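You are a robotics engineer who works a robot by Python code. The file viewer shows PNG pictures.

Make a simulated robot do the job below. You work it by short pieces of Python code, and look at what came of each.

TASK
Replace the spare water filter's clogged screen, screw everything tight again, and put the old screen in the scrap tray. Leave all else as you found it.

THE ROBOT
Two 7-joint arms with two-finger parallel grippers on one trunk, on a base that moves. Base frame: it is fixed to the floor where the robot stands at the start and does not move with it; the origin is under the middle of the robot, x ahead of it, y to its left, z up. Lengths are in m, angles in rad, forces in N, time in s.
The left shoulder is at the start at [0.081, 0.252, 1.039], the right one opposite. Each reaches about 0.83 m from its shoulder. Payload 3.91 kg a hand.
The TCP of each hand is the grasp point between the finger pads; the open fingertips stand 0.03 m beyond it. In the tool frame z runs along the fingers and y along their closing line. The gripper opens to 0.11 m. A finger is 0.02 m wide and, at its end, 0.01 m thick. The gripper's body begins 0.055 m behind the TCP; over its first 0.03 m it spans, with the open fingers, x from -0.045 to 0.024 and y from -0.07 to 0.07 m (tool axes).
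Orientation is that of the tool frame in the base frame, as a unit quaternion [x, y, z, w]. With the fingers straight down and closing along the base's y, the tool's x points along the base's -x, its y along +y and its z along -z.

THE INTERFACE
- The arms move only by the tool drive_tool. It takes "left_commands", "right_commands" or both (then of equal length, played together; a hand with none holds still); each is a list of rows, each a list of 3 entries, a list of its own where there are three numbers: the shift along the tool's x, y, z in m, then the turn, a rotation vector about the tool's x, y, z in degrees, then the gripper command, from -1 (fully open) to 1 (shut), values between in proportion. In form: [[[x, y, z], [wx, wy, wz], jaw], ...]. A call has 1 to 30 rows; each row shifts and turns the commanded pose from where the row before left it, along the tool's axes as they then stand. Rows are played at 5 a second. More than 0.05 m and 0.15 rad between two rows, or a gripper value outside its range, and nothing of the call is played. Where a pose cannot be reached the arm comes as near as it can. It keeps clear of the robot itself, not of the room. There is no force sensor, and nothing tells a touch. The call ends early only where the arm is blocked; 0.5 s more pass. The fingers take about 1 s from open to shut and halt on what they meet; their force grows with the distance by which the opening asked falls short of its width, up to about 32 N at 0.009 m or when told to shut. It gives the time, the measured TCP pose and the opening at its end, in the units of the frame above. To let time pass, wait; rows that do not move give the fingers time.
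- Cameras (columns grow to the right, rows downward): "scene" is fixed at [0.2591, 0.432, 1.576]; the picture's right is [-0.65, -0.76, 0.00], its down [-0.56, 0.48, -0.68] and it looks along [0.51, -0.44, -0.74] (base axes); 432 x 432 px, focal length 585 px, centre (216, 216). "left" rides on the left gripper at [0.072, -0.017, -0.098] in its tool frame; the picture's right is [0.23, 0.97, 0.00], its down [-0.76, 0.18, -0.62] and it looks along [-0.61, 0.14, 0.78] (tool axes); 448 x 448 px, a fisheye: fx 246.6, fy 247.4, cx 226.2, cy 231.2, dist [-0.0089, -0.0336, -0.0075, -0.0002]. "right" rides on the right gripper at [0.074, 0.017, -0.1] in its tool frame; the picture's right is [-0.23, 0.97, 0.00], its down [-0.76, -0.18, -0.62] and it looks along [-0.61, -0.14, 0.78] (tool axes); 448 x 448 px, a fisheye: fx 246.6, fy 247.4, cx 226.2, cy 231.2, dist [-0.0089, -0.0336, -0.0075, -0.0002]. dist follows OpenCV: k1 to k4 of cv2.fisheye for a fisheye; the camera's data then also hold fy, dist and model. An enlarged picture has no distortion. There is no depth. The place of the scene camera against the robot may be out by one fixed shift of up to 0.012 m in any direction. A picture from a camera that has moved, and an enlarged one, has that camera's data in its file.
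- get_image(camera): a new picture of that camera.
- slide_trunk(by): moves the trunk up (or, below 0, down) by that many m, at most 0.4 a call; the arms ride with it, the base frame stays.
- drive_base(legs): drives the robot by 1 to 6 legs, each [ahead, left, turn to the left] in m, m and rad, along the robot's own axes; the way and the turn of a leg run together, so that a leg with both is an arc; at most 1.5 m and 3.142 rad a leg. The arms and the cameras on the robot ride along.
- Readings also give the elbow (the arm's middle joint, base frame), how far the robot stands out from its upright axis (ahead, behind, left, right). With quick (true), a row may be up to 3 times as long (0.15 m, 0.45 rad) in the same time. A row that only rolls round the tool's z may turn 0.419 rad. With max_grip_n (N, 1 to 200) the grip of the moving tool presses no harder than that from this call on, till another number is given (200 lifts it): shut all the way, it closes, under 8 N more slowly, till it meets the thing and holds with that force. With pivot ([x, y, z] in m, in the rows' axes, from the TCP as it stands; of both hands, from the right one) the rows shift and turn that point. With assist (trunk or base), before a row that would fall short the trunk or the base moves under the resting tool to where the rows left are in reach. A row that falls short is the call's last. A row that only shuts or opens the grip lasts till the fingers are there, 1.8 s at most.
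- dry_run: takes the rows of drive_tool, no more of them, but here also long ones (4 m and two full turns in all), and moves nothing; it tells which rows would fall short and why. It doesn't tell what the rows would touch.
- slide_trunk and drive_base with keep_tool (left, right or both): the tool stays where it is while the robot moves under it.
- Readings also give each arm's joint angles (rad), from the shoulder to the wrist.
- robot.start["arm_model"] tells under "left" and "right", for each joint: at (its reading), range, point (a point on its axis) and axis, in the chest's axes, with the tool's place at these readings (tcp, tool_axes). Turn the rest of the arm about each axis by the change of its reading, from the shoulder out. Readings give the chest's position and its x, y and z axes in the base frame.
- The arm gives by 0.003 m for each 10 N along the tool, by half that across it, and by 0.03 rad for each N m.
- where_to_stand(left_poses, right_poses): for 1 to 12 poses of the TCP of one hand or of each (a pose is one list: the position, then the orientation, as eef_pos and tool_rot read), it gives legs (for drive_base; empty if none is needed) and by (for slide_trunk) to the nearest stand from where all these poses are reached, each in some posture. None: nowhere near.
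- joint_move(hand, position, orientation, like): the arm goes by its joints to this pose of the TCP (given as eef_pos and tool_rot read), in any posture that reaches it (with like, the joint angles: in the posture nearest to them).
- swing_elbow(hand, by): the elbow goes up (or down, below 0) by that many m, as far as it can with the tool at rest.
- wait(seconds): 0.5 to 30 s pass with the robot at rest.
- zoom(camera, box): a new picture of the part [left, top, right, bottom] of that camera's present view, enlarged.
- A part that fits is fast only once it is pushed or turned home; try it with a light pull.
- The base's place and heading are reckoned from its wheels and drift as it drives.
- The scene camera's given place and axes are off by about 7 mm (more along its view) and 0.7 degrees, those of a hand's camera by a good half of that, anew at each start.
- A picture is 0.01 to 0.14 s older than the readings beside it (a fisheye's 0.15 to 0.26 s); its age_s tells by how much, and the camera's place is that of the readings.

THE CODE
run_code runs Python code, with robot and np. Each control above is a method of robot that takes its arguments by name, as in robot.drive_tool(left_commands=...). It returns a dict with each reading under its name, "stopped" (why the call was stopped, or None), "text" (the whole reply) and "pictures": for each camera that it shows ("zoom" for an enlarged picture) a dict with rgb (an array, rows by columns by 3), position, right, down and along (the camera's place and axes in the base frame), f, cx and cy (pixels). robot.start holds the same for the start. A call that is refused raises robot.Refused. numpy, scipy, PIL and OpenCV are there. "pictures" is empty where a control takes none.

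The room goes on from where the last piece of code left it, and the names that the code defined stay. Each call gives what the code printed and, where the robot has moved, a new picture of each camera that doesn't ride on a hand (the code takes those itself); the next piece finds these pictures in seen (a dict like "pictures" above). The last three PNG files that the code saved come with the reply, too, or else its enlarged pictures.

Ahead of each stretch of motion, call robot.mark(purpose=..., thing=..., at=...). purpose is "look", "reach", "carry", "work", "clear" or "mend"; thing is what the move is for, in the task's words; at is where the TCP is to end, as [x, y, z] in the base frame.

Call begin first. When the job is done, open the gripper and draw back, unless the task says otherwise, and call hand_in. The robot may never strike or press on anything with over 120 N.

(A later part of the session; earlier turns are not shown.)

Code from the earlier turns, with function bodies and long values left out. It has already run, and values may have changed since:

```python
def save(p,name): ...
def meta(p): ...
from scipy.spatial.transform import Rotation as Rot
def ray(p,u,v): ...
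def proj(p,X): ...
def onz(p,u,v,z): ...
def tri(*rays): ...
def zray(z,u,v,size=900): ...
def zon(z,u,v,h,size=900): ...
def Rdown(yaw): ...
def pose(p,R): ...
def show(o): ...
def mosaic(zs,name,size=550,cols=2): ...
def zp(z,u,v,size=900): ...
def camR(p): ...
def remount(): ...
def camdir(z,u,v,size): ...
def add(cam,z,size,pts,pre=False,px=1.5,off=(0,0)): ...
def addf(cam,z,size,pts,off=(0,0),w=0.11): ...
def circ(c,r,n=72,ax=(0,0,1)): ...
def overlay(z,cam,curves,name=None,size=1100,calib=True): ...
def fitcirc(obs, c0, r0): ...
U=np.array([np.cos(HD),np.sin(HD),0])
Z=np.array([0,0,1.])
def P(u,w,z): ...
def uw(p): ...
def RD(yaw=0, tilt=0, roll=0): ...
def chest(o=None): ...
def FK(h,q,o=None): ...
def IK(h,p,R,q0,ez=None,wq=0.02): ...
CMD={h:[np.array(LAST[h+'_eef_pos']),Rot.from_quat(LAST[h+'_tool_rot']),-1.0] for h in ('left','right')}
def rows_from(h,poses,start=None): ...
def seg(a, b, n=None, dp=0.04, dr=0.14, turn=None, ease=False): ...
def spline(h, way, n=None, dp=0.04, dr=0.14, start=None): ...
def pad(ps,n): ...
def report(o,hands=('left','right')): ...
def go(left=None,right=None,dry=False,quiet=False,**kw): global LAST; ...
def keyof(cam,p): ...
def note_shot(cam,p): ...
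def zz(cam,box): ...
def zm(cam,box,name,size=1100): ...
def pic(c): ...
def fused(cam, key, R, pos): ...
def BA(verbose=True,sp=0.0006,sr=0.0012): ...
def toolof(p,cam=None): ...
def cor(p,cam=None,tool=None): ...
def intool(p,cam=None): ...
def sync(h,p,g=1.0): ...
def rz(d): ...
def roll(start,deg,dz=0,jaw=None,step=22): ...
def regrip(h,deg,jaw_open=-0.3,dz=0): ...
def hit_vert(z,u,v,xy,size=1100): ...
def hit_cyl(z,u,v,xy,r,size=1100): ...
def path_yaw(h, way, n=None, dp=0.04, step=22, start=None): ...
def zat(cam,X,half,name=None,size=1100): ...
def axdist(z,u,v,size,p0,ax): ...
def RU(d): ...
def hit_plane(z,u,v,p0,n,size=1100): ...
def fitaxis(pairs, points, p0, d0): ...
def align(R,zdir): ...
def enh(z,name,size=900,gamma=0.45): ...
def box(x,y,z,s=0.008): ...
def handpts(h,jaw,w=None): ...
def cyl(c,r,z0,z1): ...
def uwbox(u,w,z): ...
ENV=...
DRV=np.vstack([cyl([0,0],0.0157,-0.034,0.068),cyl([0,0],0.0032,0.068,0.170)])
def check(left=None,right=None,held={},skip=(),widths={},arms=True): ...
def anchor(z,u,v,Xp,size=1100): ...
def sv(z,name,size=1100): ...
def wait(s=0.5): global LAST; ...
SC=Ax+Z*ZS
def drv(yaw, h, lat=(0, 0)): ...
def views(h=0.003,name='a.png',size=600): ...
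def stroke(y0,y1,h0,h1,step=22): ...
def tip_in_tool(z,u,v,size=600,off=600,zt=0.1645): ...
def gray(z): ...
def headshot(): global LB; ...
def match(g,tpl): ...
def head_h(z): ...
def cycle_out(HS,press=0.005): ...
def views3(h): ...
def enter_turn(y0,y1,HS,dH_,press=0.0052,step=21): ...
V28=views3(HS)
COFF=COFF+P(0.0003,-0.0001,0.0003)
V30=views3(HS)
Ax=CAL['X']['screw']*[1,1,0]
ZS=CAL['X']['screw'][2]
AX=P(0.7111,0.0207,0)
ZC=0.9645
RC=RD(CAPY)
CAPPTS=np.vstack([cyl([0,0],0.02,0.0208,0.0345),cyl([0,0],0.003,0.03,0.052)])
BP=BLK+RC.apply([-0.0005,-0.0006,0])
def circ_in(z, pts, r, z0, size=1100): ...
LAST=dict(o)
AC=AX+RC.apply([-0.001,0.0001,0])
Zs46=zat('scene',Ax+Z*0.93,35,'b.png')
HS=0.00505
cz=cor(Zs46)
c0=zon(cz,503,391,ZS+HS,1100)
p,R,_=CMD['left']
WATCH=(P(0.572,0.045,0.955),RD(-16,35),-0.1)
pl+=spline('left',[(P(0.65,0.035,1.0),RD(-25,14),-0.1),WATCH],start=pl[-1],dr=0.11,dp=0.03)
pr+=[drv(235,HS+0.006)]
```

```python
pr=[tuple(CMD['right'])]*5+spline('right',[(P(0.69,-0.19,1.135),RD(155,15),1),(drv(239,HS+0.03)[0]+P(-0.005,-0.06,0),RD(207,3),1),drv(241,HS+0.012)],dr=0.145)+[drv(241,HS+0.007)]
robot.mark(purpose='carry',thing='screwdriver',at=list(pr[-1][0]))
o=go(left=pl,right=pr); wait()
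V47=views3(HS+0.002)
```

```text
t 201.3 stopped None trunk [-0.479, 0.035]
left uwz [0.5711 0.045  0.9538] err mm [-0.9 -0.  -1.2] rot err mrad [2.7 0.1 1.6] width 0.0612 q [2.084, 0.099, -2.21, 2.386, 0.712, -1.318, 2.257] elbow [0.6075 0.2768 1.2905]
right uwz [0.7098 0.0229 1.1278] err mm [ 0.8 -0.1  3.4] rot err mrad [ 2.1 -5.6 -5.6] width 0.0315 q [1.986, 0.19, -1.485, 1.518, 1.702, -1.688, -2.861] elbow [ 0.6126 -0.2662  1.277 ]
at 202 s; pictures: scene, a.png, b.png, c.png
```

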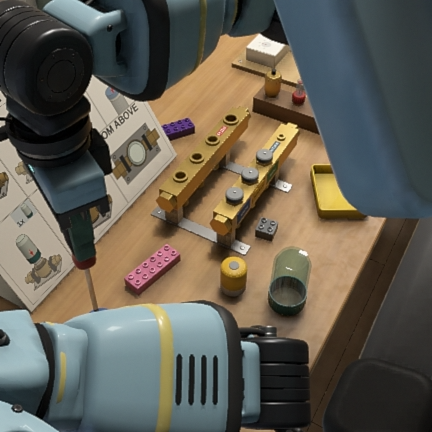

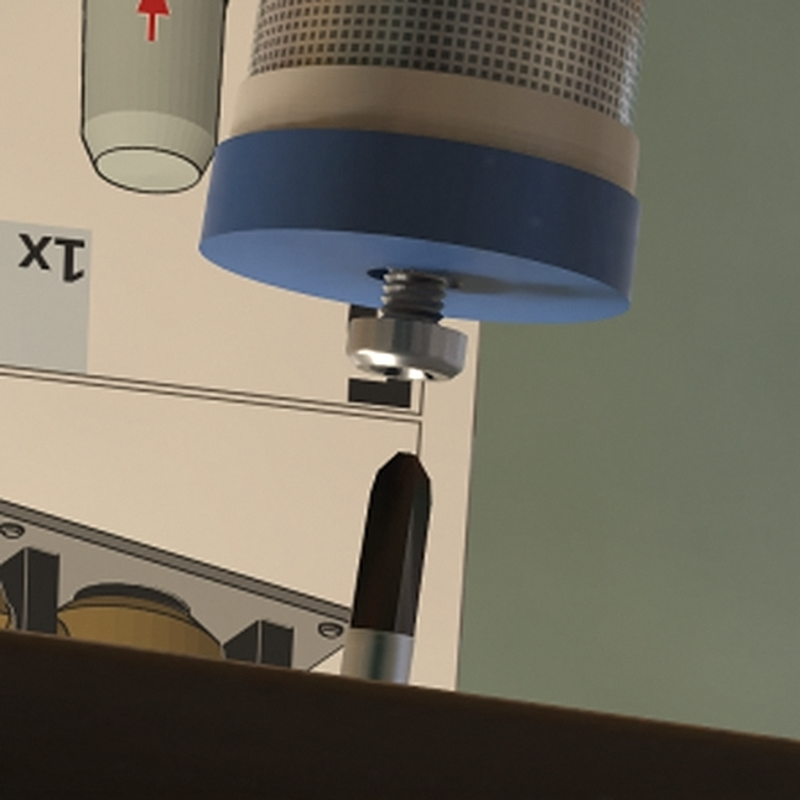

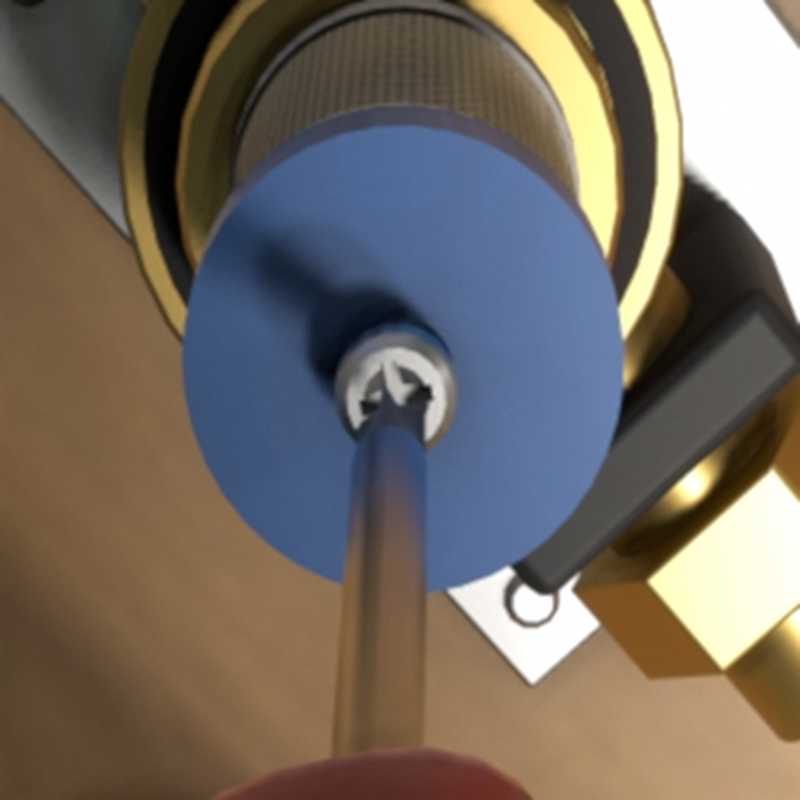

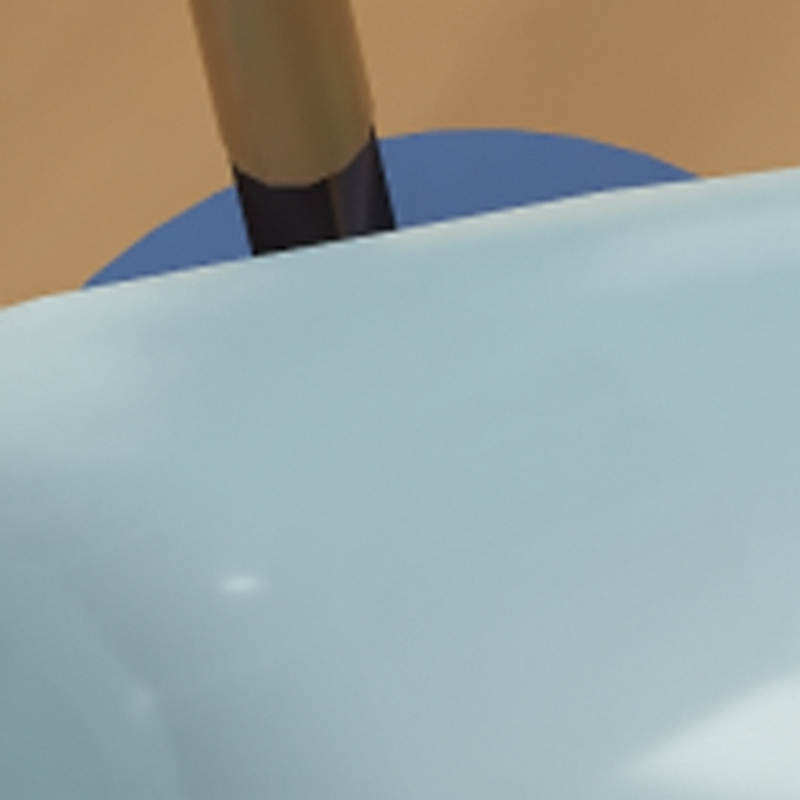

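```python
TS=(hit_plane(intool(V28[1]),380,393,[0,0,0.1645],[0,0,1],800)+hit_plane(intool(V30[1]),382,395,[0,0,0.1645],[0,0,1],800))/2; print('seated',TS)
def offs(V,head_l,tip_l,head_r,HS):
    Hd=SC+Z*HS; al=anchor(V[0],*head_l,Hd,800); o_,d_=zray(al,*tip_l,800)
    n=(Hd-o_)*[1,1,0]; n/=np.linalg.norm(n); T_=o_+d_*((Hd-o_)@n)/(d_@n); side=np.cross(Z,n)
    h=(T_-Hd)[2]; wl=(T_-Hd)@side
    Ht=hit_plane(intool(V[1]),*head_r,[0,0,0.1675+h],[0,0,1],800); dr_=CMD['right'][1].apply([TS[0]-Ht[0],TS[1]-Ht[1],0])
    lat=dr_+side*(wl-dr_@side)*0.5
    print('h %.2f'%(h*1000),'left side %.2f'%(wl*1000),'right gives',uw(dr_)*1000,'side %.2f'%(dr_@side*1000))
    return lat+Z*h
def fix(d,yaw,hcmd):
    global COFF
    e=d-Z*hcmd; COFF=COFF+e; print('COFF change',uw(e)*1000)
d=offs(V47,(405,372),(406,452),(396,395),HS)
```

```text
seated [-0.0006  0.0005  0.1645]
anchor mm 0.3; h 7.12 left side 1.11 right gives [1.1105 1.2822 0.    ] side 1.43
at 202 s; pictures: none, as the robot has not moved
```

```python
fix(d,241,0.007)
robot.mark(purpose='work',thing='screw',at=list(drv(241,HS-0.005)[0]))
o=go(right=[drv(241,HS+0.004),drv(241,HS+0.002)]+enter_turn(241,-89,HS,-0.0008)); wait()
V48=views3(HS)
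```

```text
COFF change [1.086  1.1208 0.1172]
t 206.9 stopped None trunk [-0.479, 0.035]
right uwz [0.7089 0.0224 1.1165] err mm [1.8 1.  5.2] rot err mrad [  3.   -7.7 -10.9] width 0.0315 q [2.267, 0.168, -1.873, 1.539, 1.997, -1.374, 2.831] elbow [ 0.5914 -0.2587  1.3522]
at 207 s; pictures: scene, a.png, b.png, c.png
```

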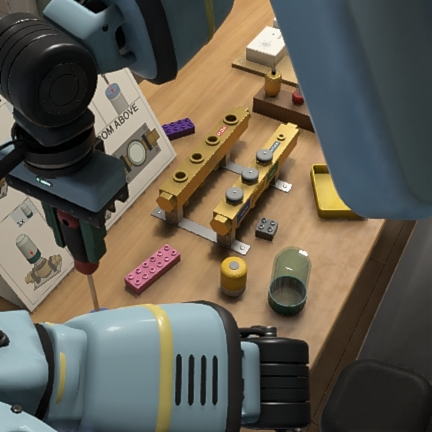

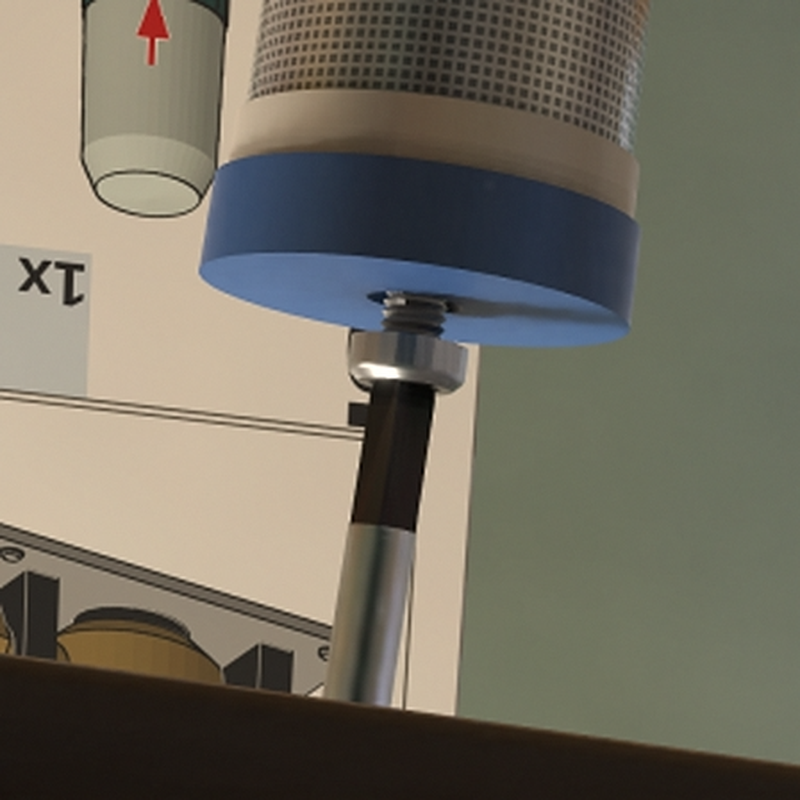

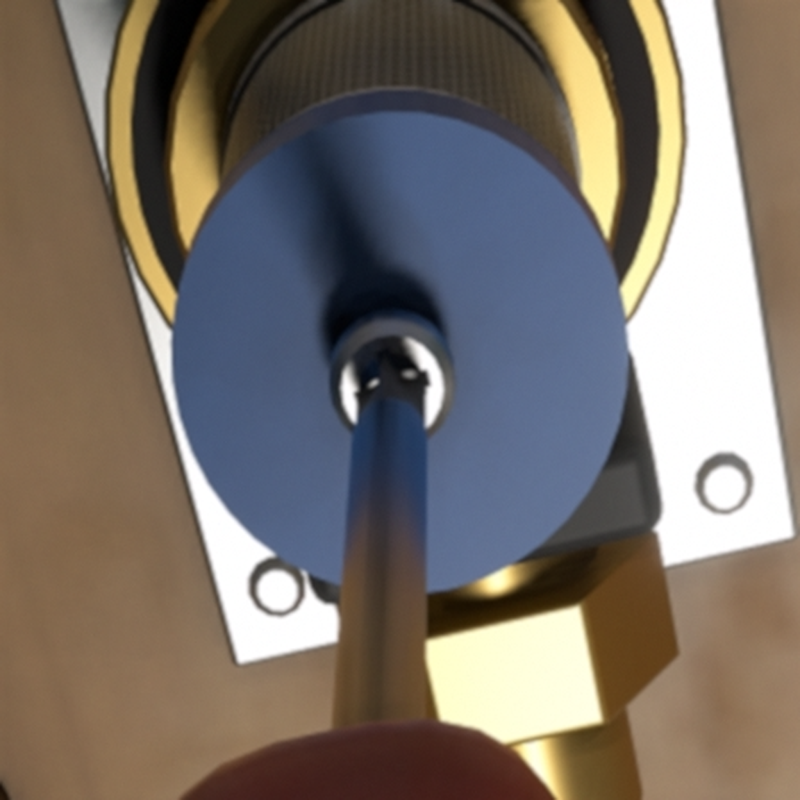

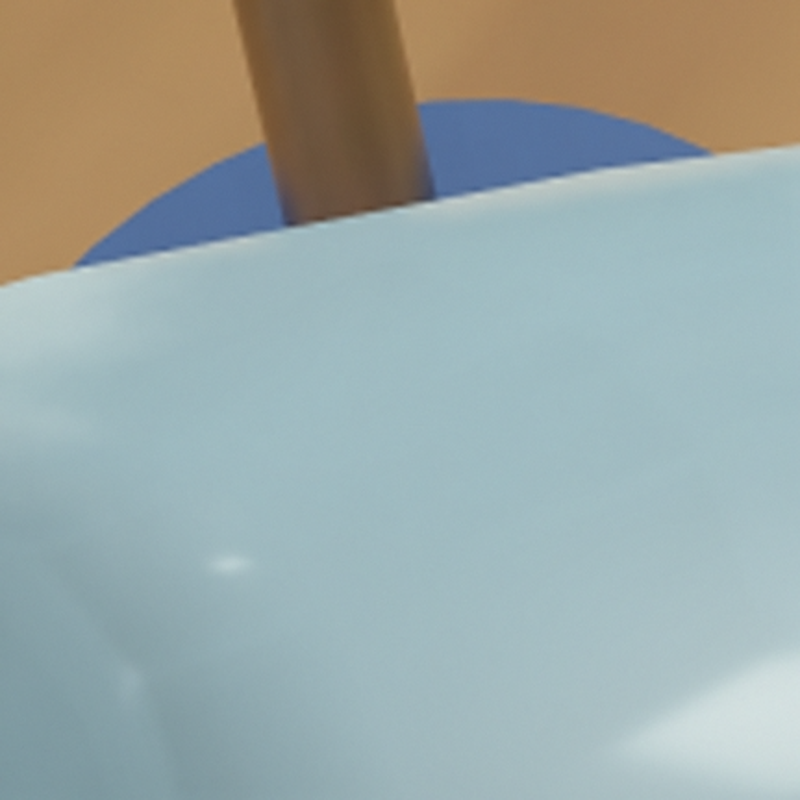

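```python
HS=0.0042; YI=193
def back(HS): return [drv(-89,HS-0.001),drv(-89,HS+0.003)]+stroke(-89,YI,HS+0.003,HS+0.0025,22)+[drv(YI,HS+0.002)]
o=go(right=back(HS)); wait()
uvl=proj(cor(pic('left')),SC+Z*0.003); LB=[uvl[0]-12,uvl[1]-12,uvl[0]+12,uvl[1]+12]
uvr=proj(cor(pic('right')),SC+Z*HS); RB=[uvr[0]-8,uvr[1]-8,uvr[0]+8,uvr[1]+8]
def two():
    V=[zz('left',LB),zz('right',RB)]; mosaic(V,'a.png',800); return V
V49=two()
```

```text
t 210.9 stopped None trunk [-0.479, 0.035]
right uwz [0.7118 0.0216 1.1225] err mm [ 2.5 -0.1  4.1] rot err mrad [ 2.  -0.1 -9. ] width 0.0315 q [1.986, 0.195, -1.511, 1.517, 1.712, -1.665, -2.026] elbow [ 0.6105 -0.2683  1.2769]
at 211 s; pictures: scene, a.png
```

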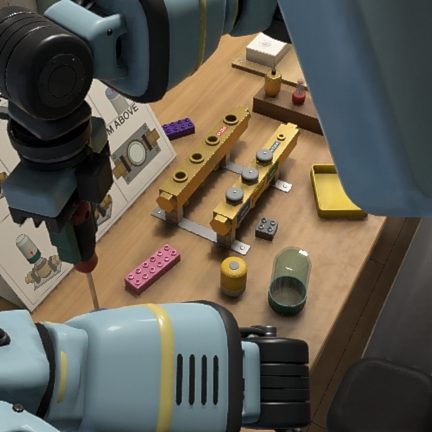

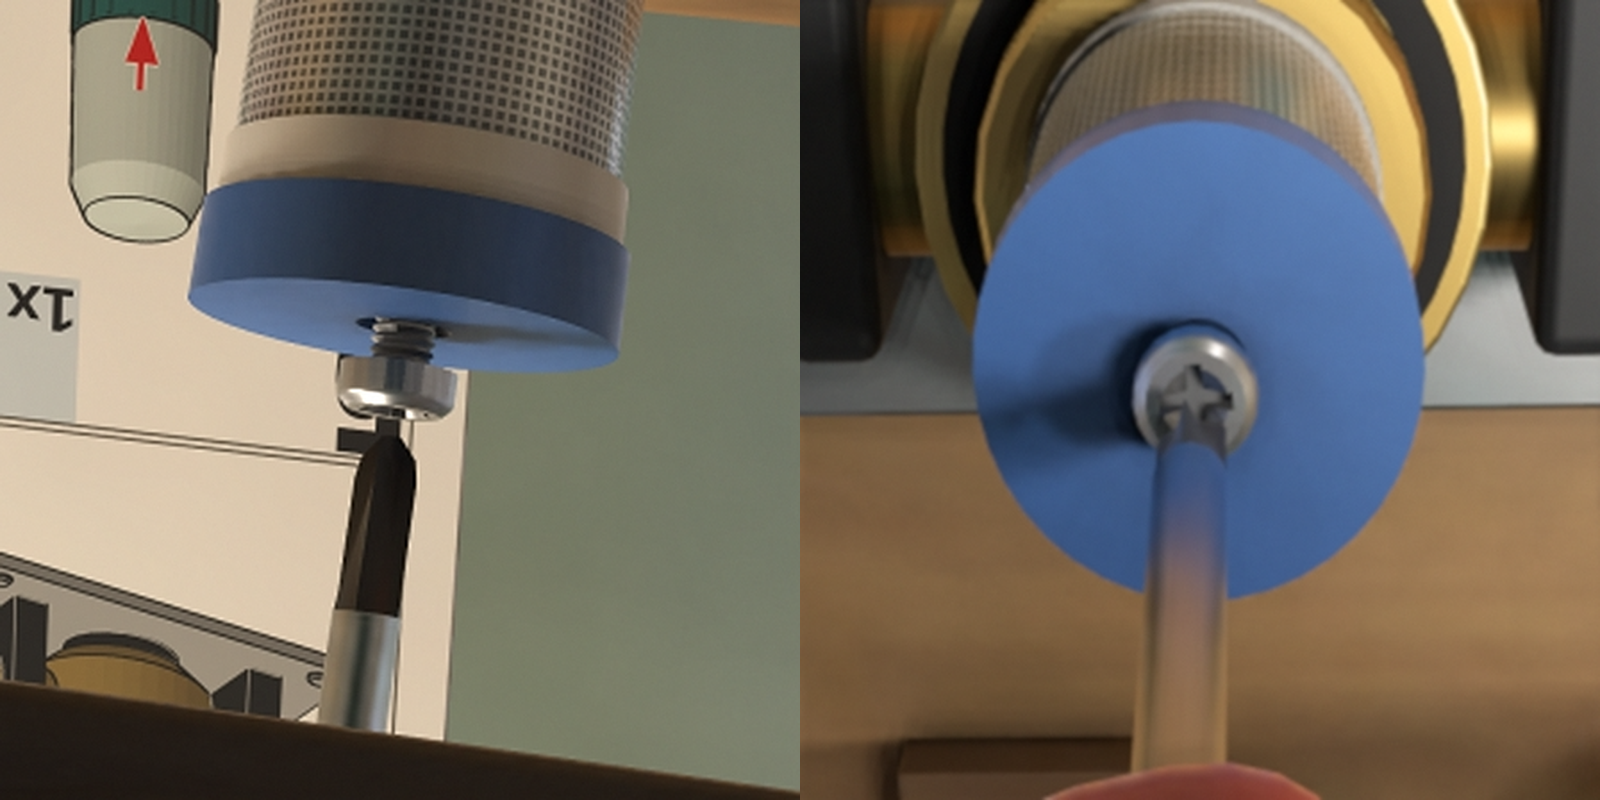

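```python
d=offs(V49,(394,409),(392,436),(393,400),HS)
t=intool(V49[1]); zt=0.1675+d[2]; c0=hit_plane(t,393,400,[0,0,zt],[0,0,1],800)
for uv in ((358,397),(431,402),(396,365)):
    v=hit_plane(t,*uv,[0,0,zt],[0,0,1],800)-c0; print(v*1000,(YI-np.degrees(np.arctan2(v[1],v[0])))%90)
sv(zz('right',[RB[0]+4,RB[1]+4,RB[2]-4,RB[3]-4]),'b.png',1400)
```

```text
anchor mm 0.59; h 2.45 left side 0.17 right gives [-0.4317 -0.1501  0.    ] side -0.21
[ 0.921  -2.8939  0.    ] 85.34608264857894
[-0.9005  3.1697  0.    ] 87.1396957789429
[2.7184 0.9267 0.    ] 84.17612662425088
at 211 s; pictures: b.png
```

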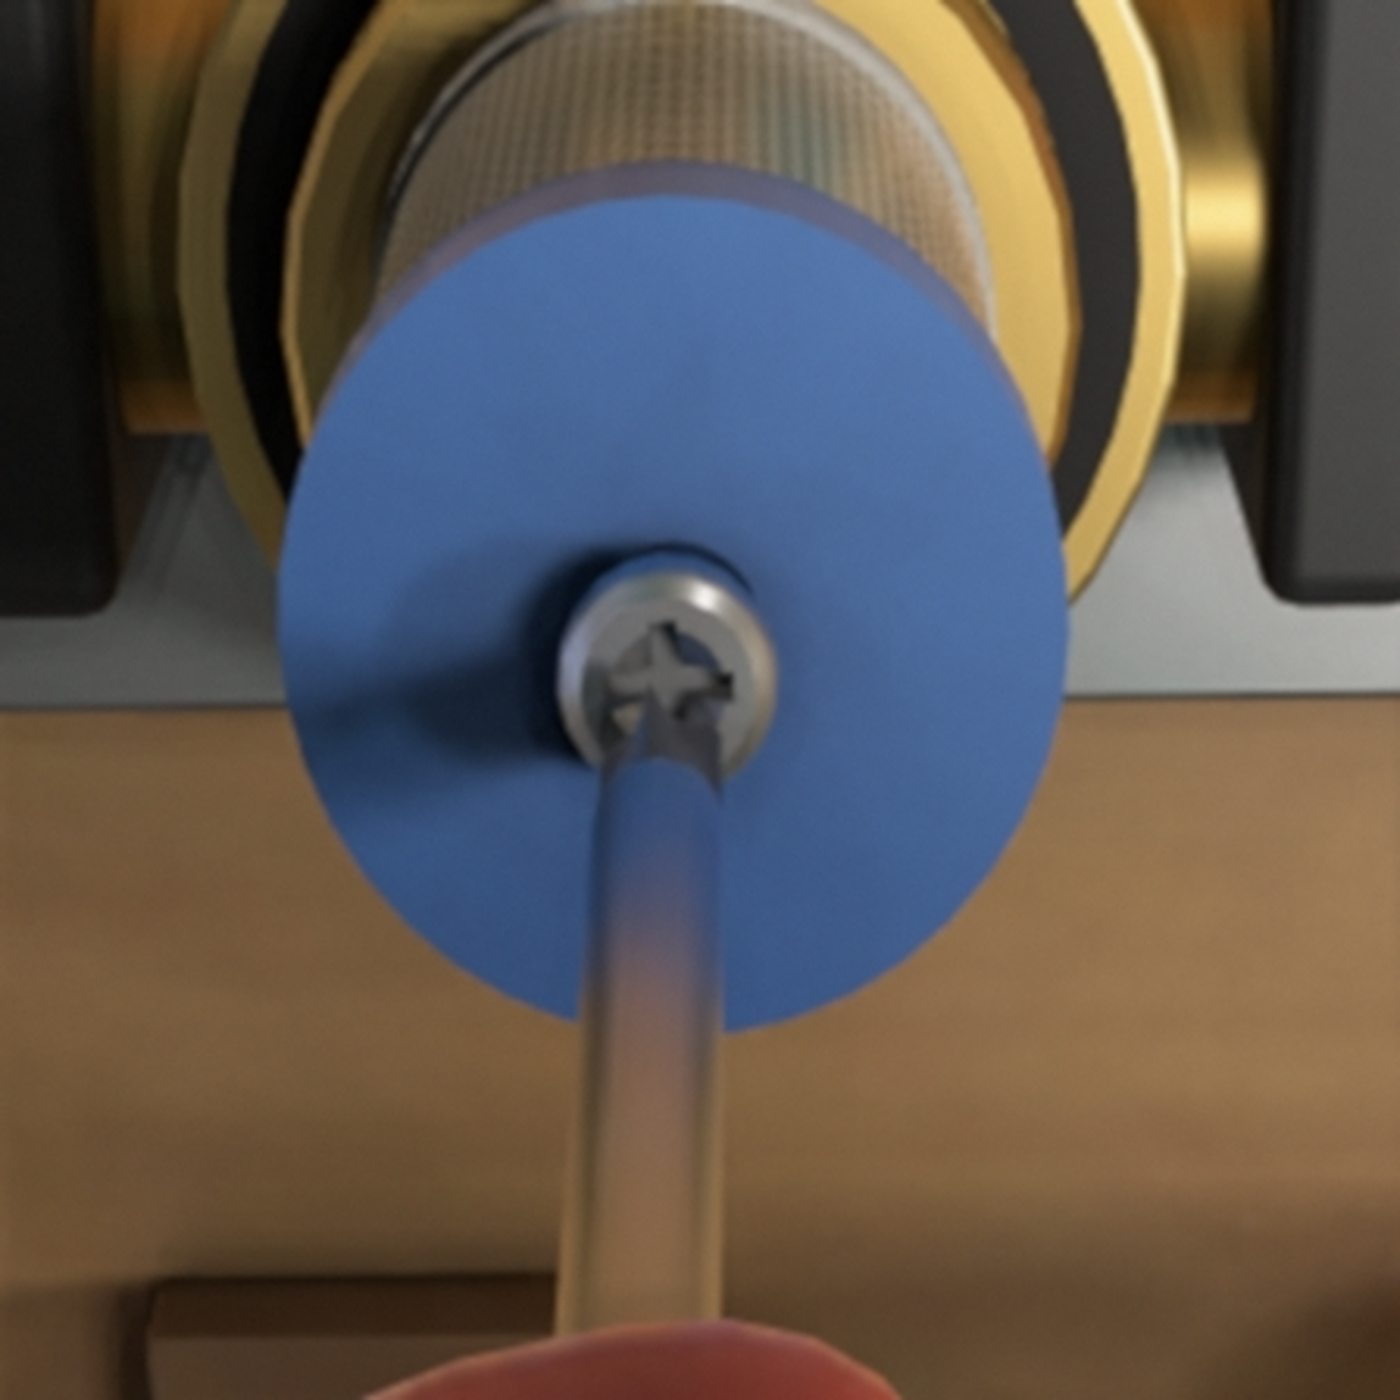

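```python
k=448/800
gl0=gray(V49[0]); gr0=gray(V49[1])
def crop(g,x0,y0,x1,y1): return g[int(y0*k):int(y1*k),int(x0*k):int(x1*k)],np.array([int(x0*k),int(y0*k)])
TPL={'head':crop(gl0,345,358,455,405),'cap':crop(gl0,240,110,610,300),'blk':crop(gl0,330,570,400,650),'disc':crop(gr0,160,105,640,320)}
def shift(g,n):
    tp,o_=TPL[n]; a,m=match(g,tp); return (a-o_)/k,m
def measure(V,hover=True):
    gl,gr=gray(V[0]),gray(V[1]); sh,m1=shift(gl,'head'); sc,m2=shift(gl,'cap'); sb,m3=shift(gl,'blk')
    hs=0.0042+(sh-sc)[1]/10.9/1000; depth=-(2.45+(sb-sh)[1]/10.9)
    print('HS %.2f depth %.2f'%(hs*1000,depth),np.round([m1,m2,m3],2),end=' ')
    if not hover: print(); return hs,depth
    sd_,m4=shift(gr,'disc')
    hr=np.array([393,400])+sd_+np.array([-0.1,3.3])*(hs-0.0042)*1000
    return hs,offs(V,np.array([394,409])+sh,np.array([392,436])+sb,hr,hs)
fix(d,YI,0.002); YI=181.5
o=go(right=[drv(186,HS+0.0016)]+enter_turn(YI,-89,HS,-0.0007),quiet=True); wait()
V=two(); HS,dep=measure(V,False)
for i in range(3):
    go(right=back(HS),quiet=True); wait(); V=two(); HS,d=measure(V); fix(d,YI,0.002)
    if np.linalg.norm(d[:2])>0.002: break
    o=go(right=enter_turn(YI,-89,HS,-0.0007),quiet=True); wait(); V=two(); hs,dep=measure(V,False)
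    ok=HS-hs>0.0006; HS=hs
    if not ok: break
report(o,('right',))
```

```text
COFF change [-0.4031  0.0372  0.4483]
HS 3.40 depth 3.08 [0.98 0.99 0.98] 
HS 3.43 depth -1.84 [0.99 1.   0.97] anchor mm 0.56; h 1.84 left side 0.23 right gives [-0.4125 -0.0162  0.    ] side -0.08
COFF change [-0.389   0.1384 -0.1611]
HS 2.64 depth 3.11 [0.98 0.99 0.97] 
HS 2.68 depth -2.06 [0.98 0.99 0.98] anchor mm 0.59; h 2.12 left side -0.21 right gives [ 0.1168 -0.7832  0.    ] side -0.76
COFF change [ 0.1578 -0.513   0.1182]
HS 1.91 depth 3.11 [0.94 0.99 0.97] 
HS 1.94 depth -1.75 [0.94 1.   0.97] anchor mm 0.55; h 1.58 left side 1.51 right gives [0.004  1.0768 0.    ] side 1.07
COFF change [ 0.0377  1.2985 -0.4218]
HS 1.15 depth 3.11 [0.89 0.99 0.97] 
t 241.9 stopped None trunk [-0.479, 0.035]
right uwz [0.7093 0.0217 1.1125] err mm [1.6 1.3 4.2] rot err mrad [  6.3  -5.4 -13.7] width 0.0315 q [2.173, 0.192, -1.763, 1.541, 1.897, -1.454, 2.866] elbow [ 0.601  -0.2644  1.3292]
at 242 s; pictures: scene, a.png
```

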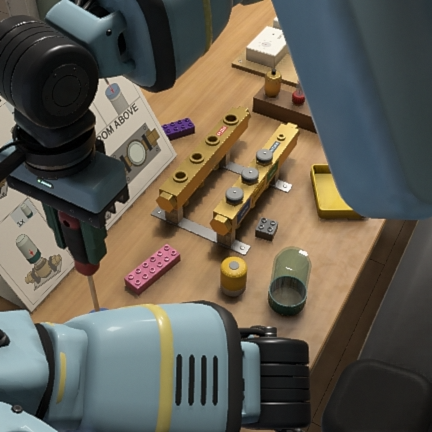

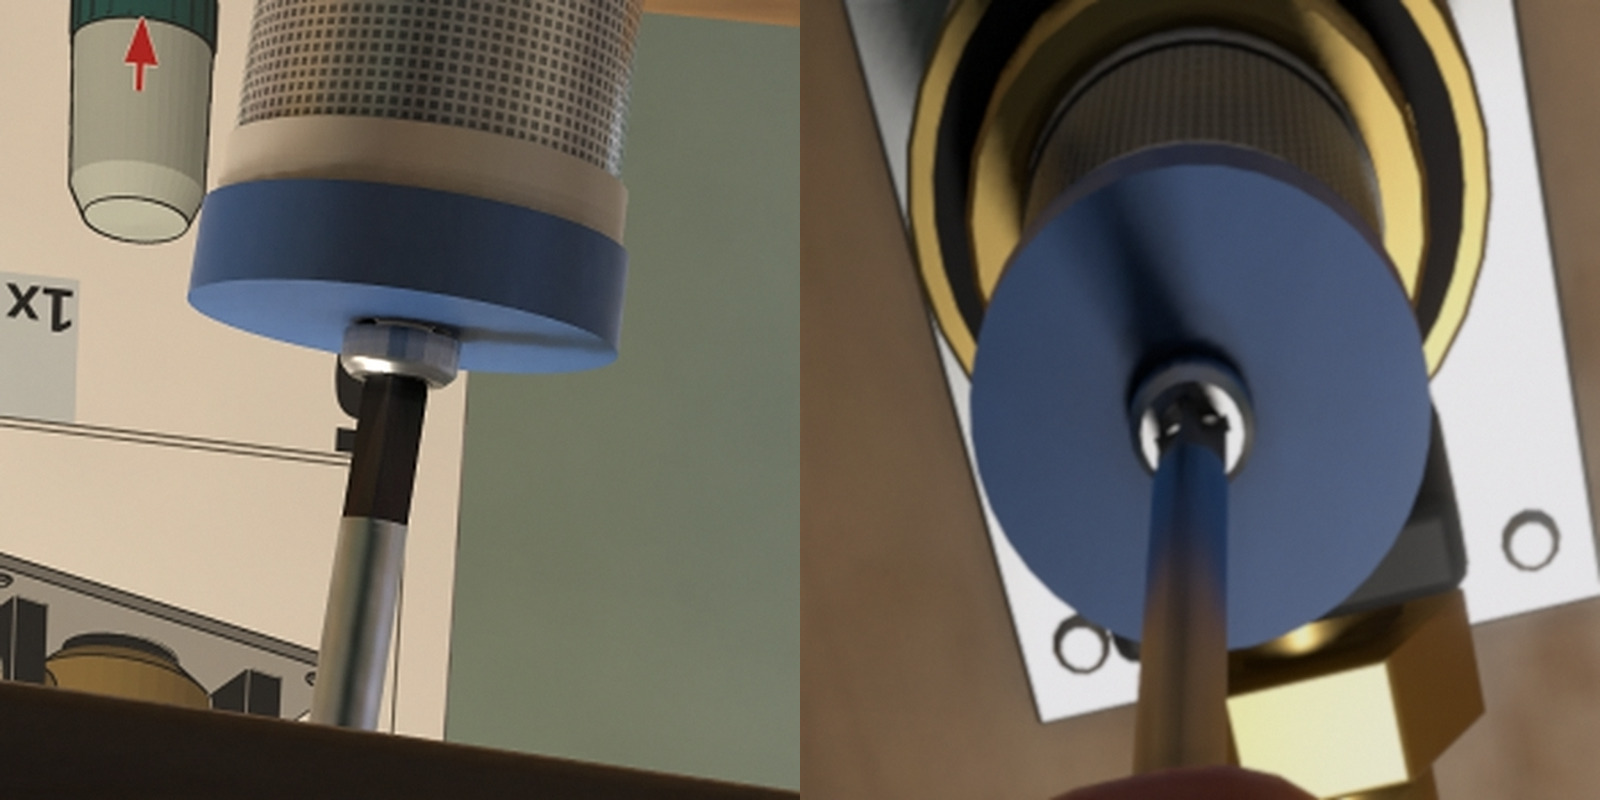

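```python
go(right=back(HS),quiet=True); wait(); V=two(); HS,d=measure(V); fix(d,YI,0.002)
assert np.linalg.norm(d[:2])<0.002
o=go(right=enter_turn(YI,-89,HS,-0.0007),quiet=True); wait(); V=two(); HS,dep=measure(V,False)
go(right=back(HS),quiet=True); wait(); V=two(); hs,d=measure(V)
```

```text
HS 1.19 depth -2.04 [0.89 1.   0.98] anchor mm 0.61; h 2.10 left side -0.15 right gives [ 0.8076 -0.595   0.    ] side -0.47
COFF change [ 0.8314 -0.4386  0.0986]
HS 0.37 depth 3.17 [0.89 0.99 0.96] 
HS 0.43 depth -2.15 [0.89 1.   0.97] anchor mm 0.54; h 2.19 left side -0.00 right gives [-0.3074 -0.2677  0.    ] side -0.31
at 255 s; pictures: scene, a.png
```

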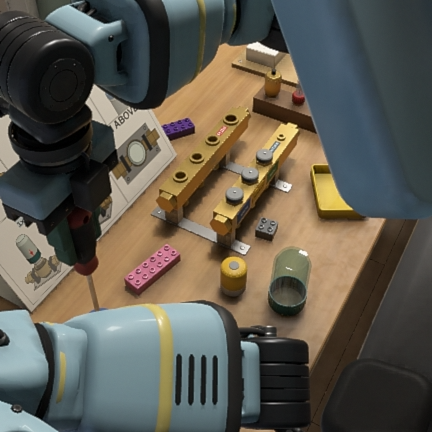

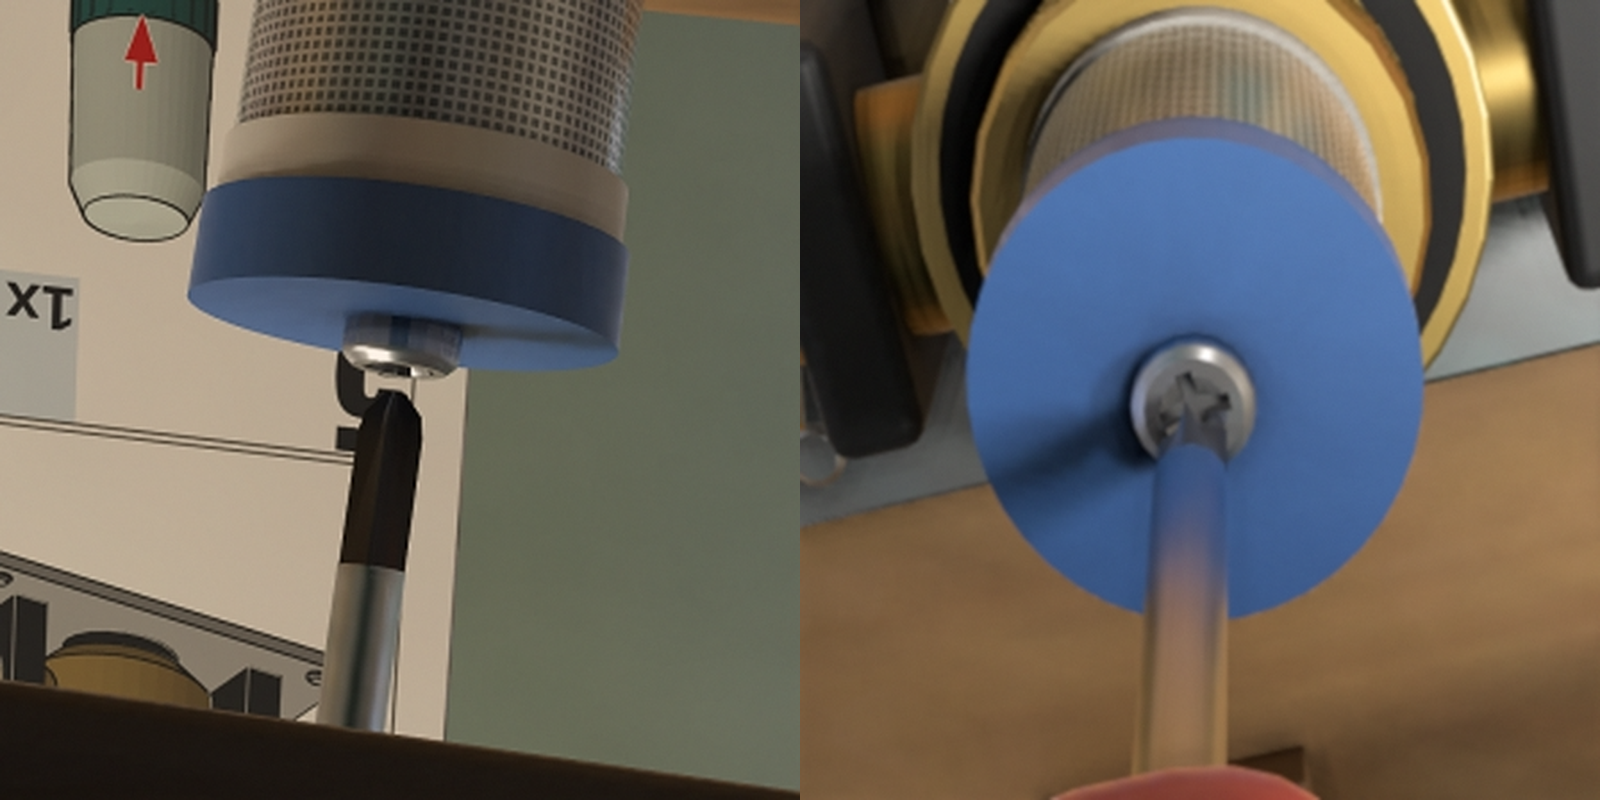

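```python
fix(d,YI,0.002); report(LAST,('right',))
o=go(right=enter_turn(YI,60,HS,-0.0003,press=0.0072,step=16)); wait(); V=two(); measure(V,False)
```

```text
COFF change [-0.2843 -0.1155  0.1918]
t 254.9 stopped None trunk [-0.479, 0.035]
right uwz [0.7106 0.0222 1.1183] err mm [1.3 1.3 3.8] rot err mrad [  0.    0.  -12.1] width 0.0315 q [1.955, 0.194, -1.468, 1.524, 1.674, -1.698, -1.812] elbow [ 0.6117 -0.2688  1.2641]
t 258.0 stopped None trunk [-0.479, 0.035]
right uwz [0.7087 0.0184 1.1117] err mm [-0.1  0.4  6.9] rot err mrad [ 4.6 -6.8 -3.8] width 0.0315 q [1.995, 0.211, -1.545, 1.545, 1.717, -1.627, 0.297] elbow [ 0.6098 -0.2727  1.2773]
HS 0.14 depth 2.99 [0.88 0.99 0.93]
at 259 s; pictures: scene, a.png
```

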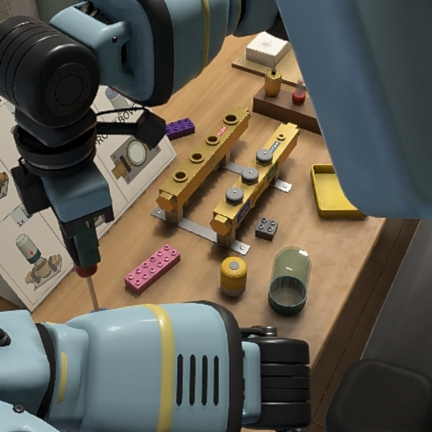

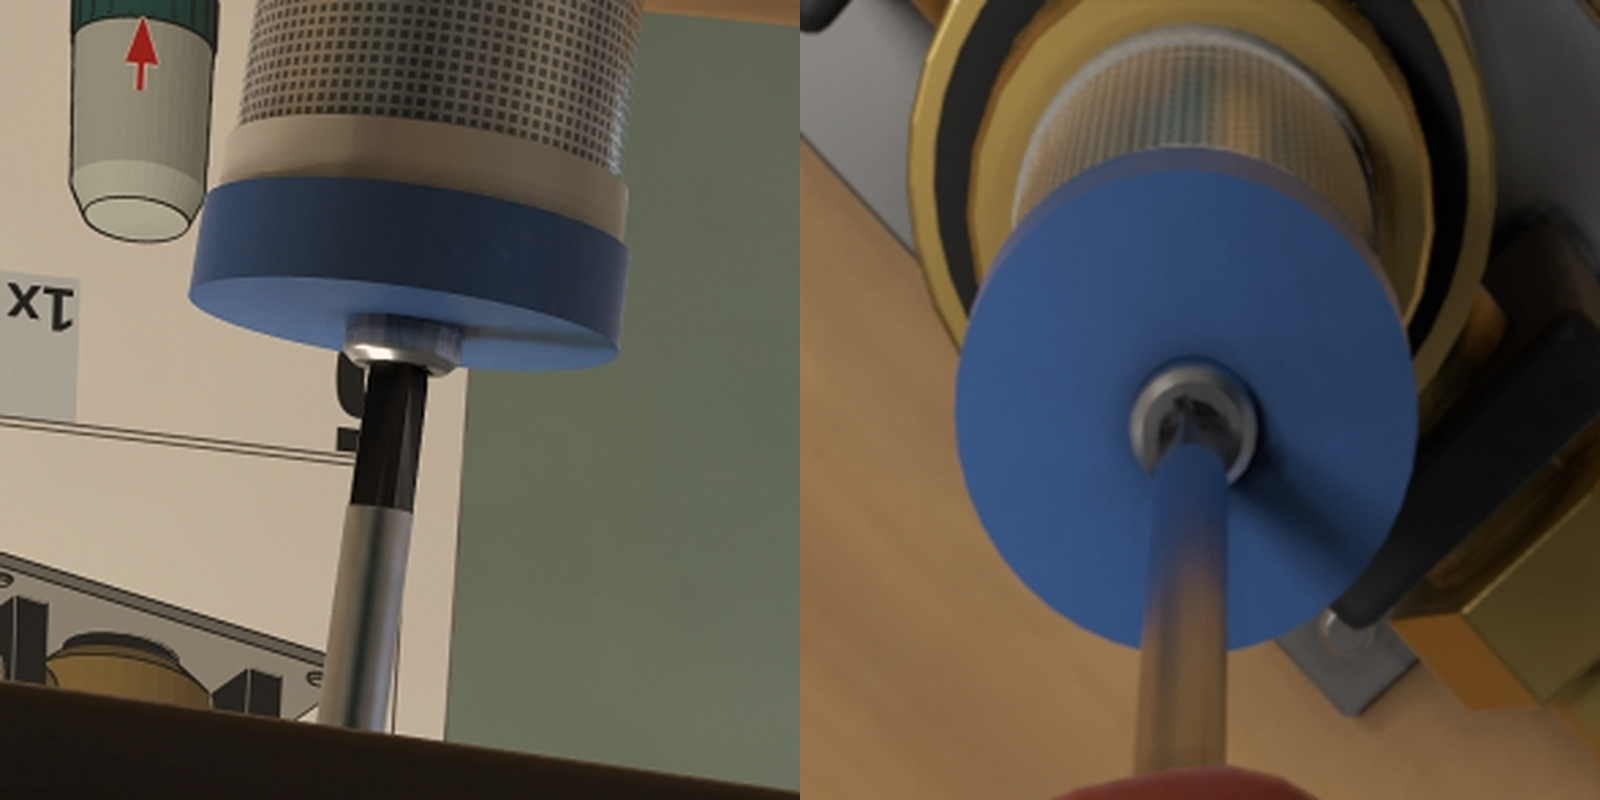

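```python
HP=HS-0.0075; y=60; snaps=[]
def yawerr(o,h='right'): return uw((Rot.from_quat(o[h+'_tool_rot'])*CMD[h][1].inv()).as_rotvec())[2]*1000
for i in range(3):
    o=go(right=[drv(y-5,HP),drv(y-10,HP)],quiet=True); y-=10
    e=uw(np.array(o['right_eef_pos'])-CMD['right'][0])*1000
    print(y,'yaw err',round(yawerr(o),1),'z',round(e[2],1),'w',o['right_width'],'j7',o['right_joint angles'][6],o['stopped'],end=' ')
    V=[zz('left',LB),zz('right',RB)]; hs,dep=measure(V,False); snaps+=V
    if yawerr(o)>8 or dep<2.6 or o['right_width']>0.0325: break
mosaic(snaps,'a.png',550,2)
```

```text
50 yaw err -3.3 z 6.9 w 0.0315 j7 0.466 None HS 0.14 depth 2.98 [0.89 0.99 0.9 ] 
40 yaw err -4.2 z 6.8 w 0.0315 j7 0.644 None HS 0.17 depth 24.55 [0.88 0.99 0.86] 
30 yaw err -4.2 z 8.8 w 0.0315 j7 0.82 None HS 0.16 depth 24.56 [0.88 0.99 0.86]
at 261 s; pictures: scene, a.png
```

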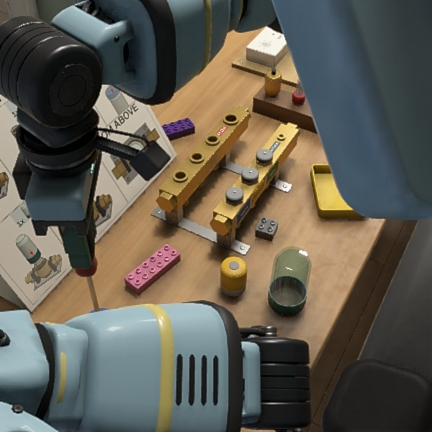

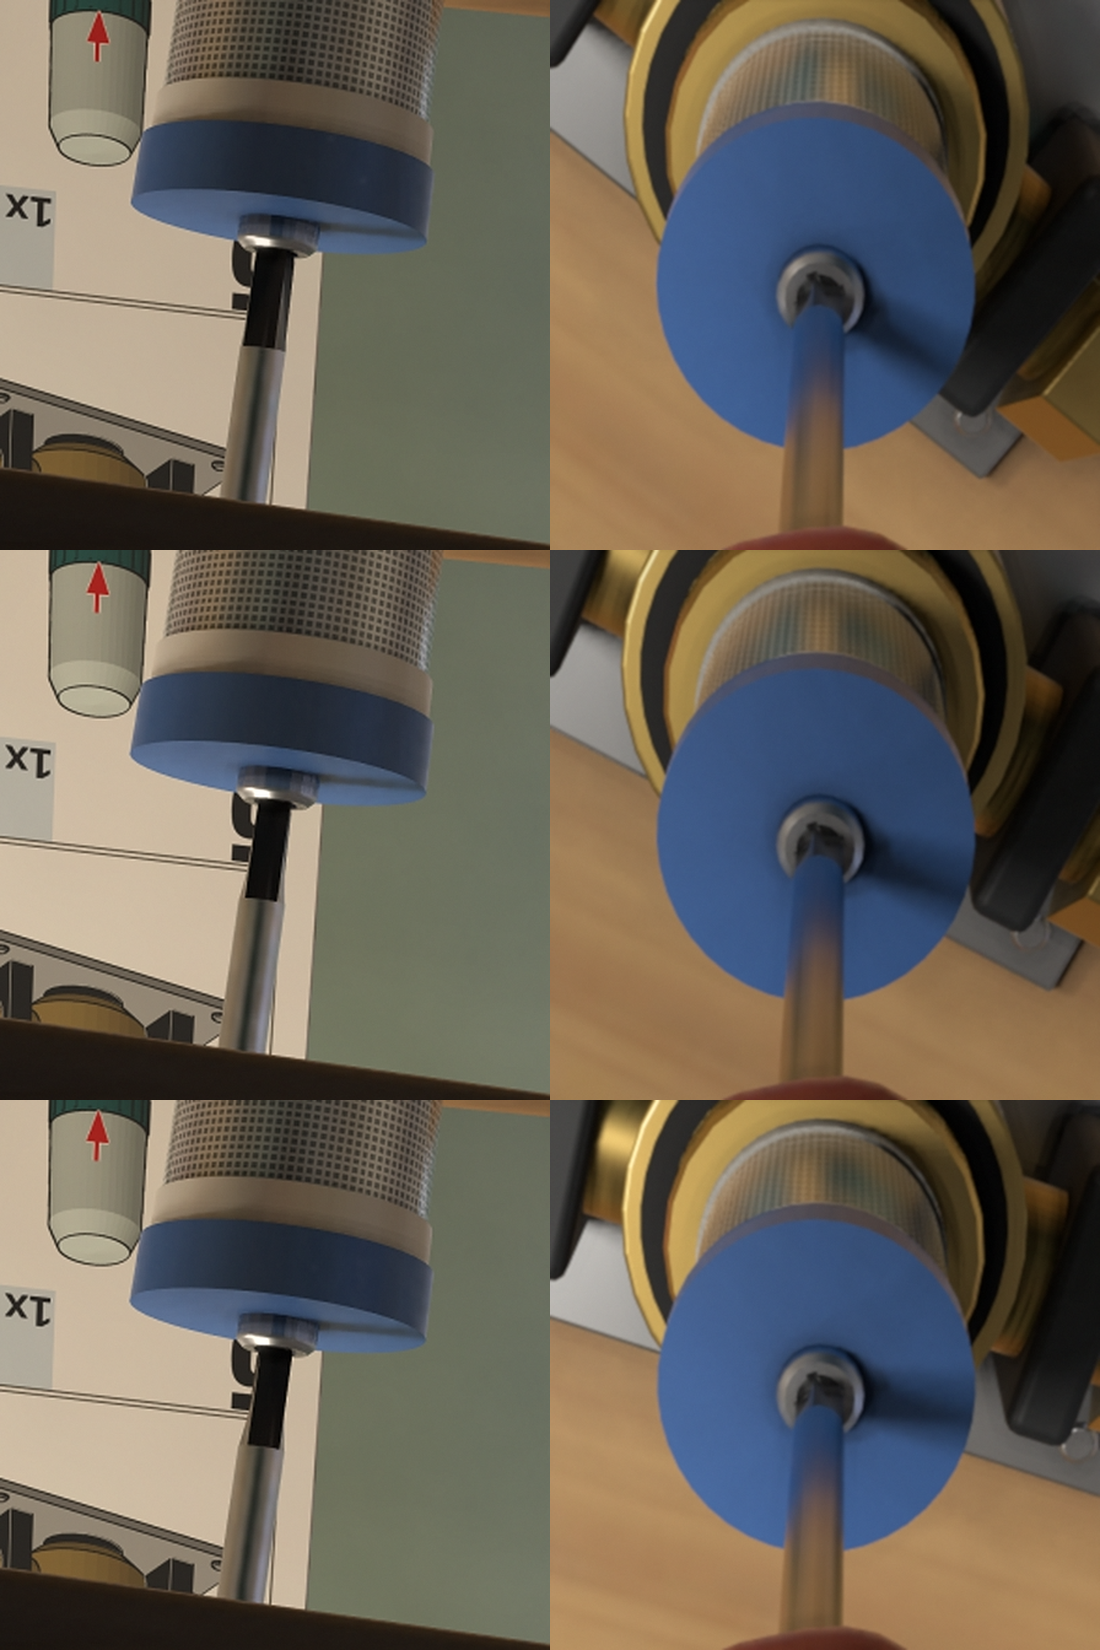

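```python
def tight_steps(n,step=10,lim=10):
    global y,snaps
    snaps=[]
    for i in range(n):
        o=go(right=[drv(y-step/2,HP),drv(y-step,HP)],quiet=True); y-=step
        e=uw(np.array(o['right_eef_pos'])-CMD['right'][0])*1000
        V=[zz('left',LB),zz('right',RB)]; pt,Rt=toolof(V[1]); ye=uw((Rt*CMD['right'][1].inv()).as_rotvec())[2]*1000
        print(y,'yaw err',round(yawerr(o),1),round(ye,1),'z',round(e[2],1),'w',o['right_width'],'j7',o['right_joint angles'][6],round(o['right_joint angles'][6]+np.radians(y),4),o['stopped'])
        snaps+=V
        if ye>lim or o['right_width']>0.0322 or e[2]>10.5 or o['stopped']: break
    mosaic(snaps[-6:],'a.png',550,2)
tight_steps(5)
```

```text
20 yaw err -0.9 -1.0 z 6.8 w 0.0315 j7 0.988 1.3371 None
10 yaw err 1.6 1.4 z 6.8 w 0.0315 j7 1.159 1.3335 None
0 yaw err 5.8 5.0 z 6.8 w 0.0315 j7 1.326 1.326 None
-10 yaw err 0.7 -0.5 z 6.4 w 0.0315 j7 1.51 1.3355 None
-20 yaw err 5.0 4.3 z 6.4 w 0.0315 j7 1.677 1.3279 None
at 265 s; pictures: scene, a.png
```

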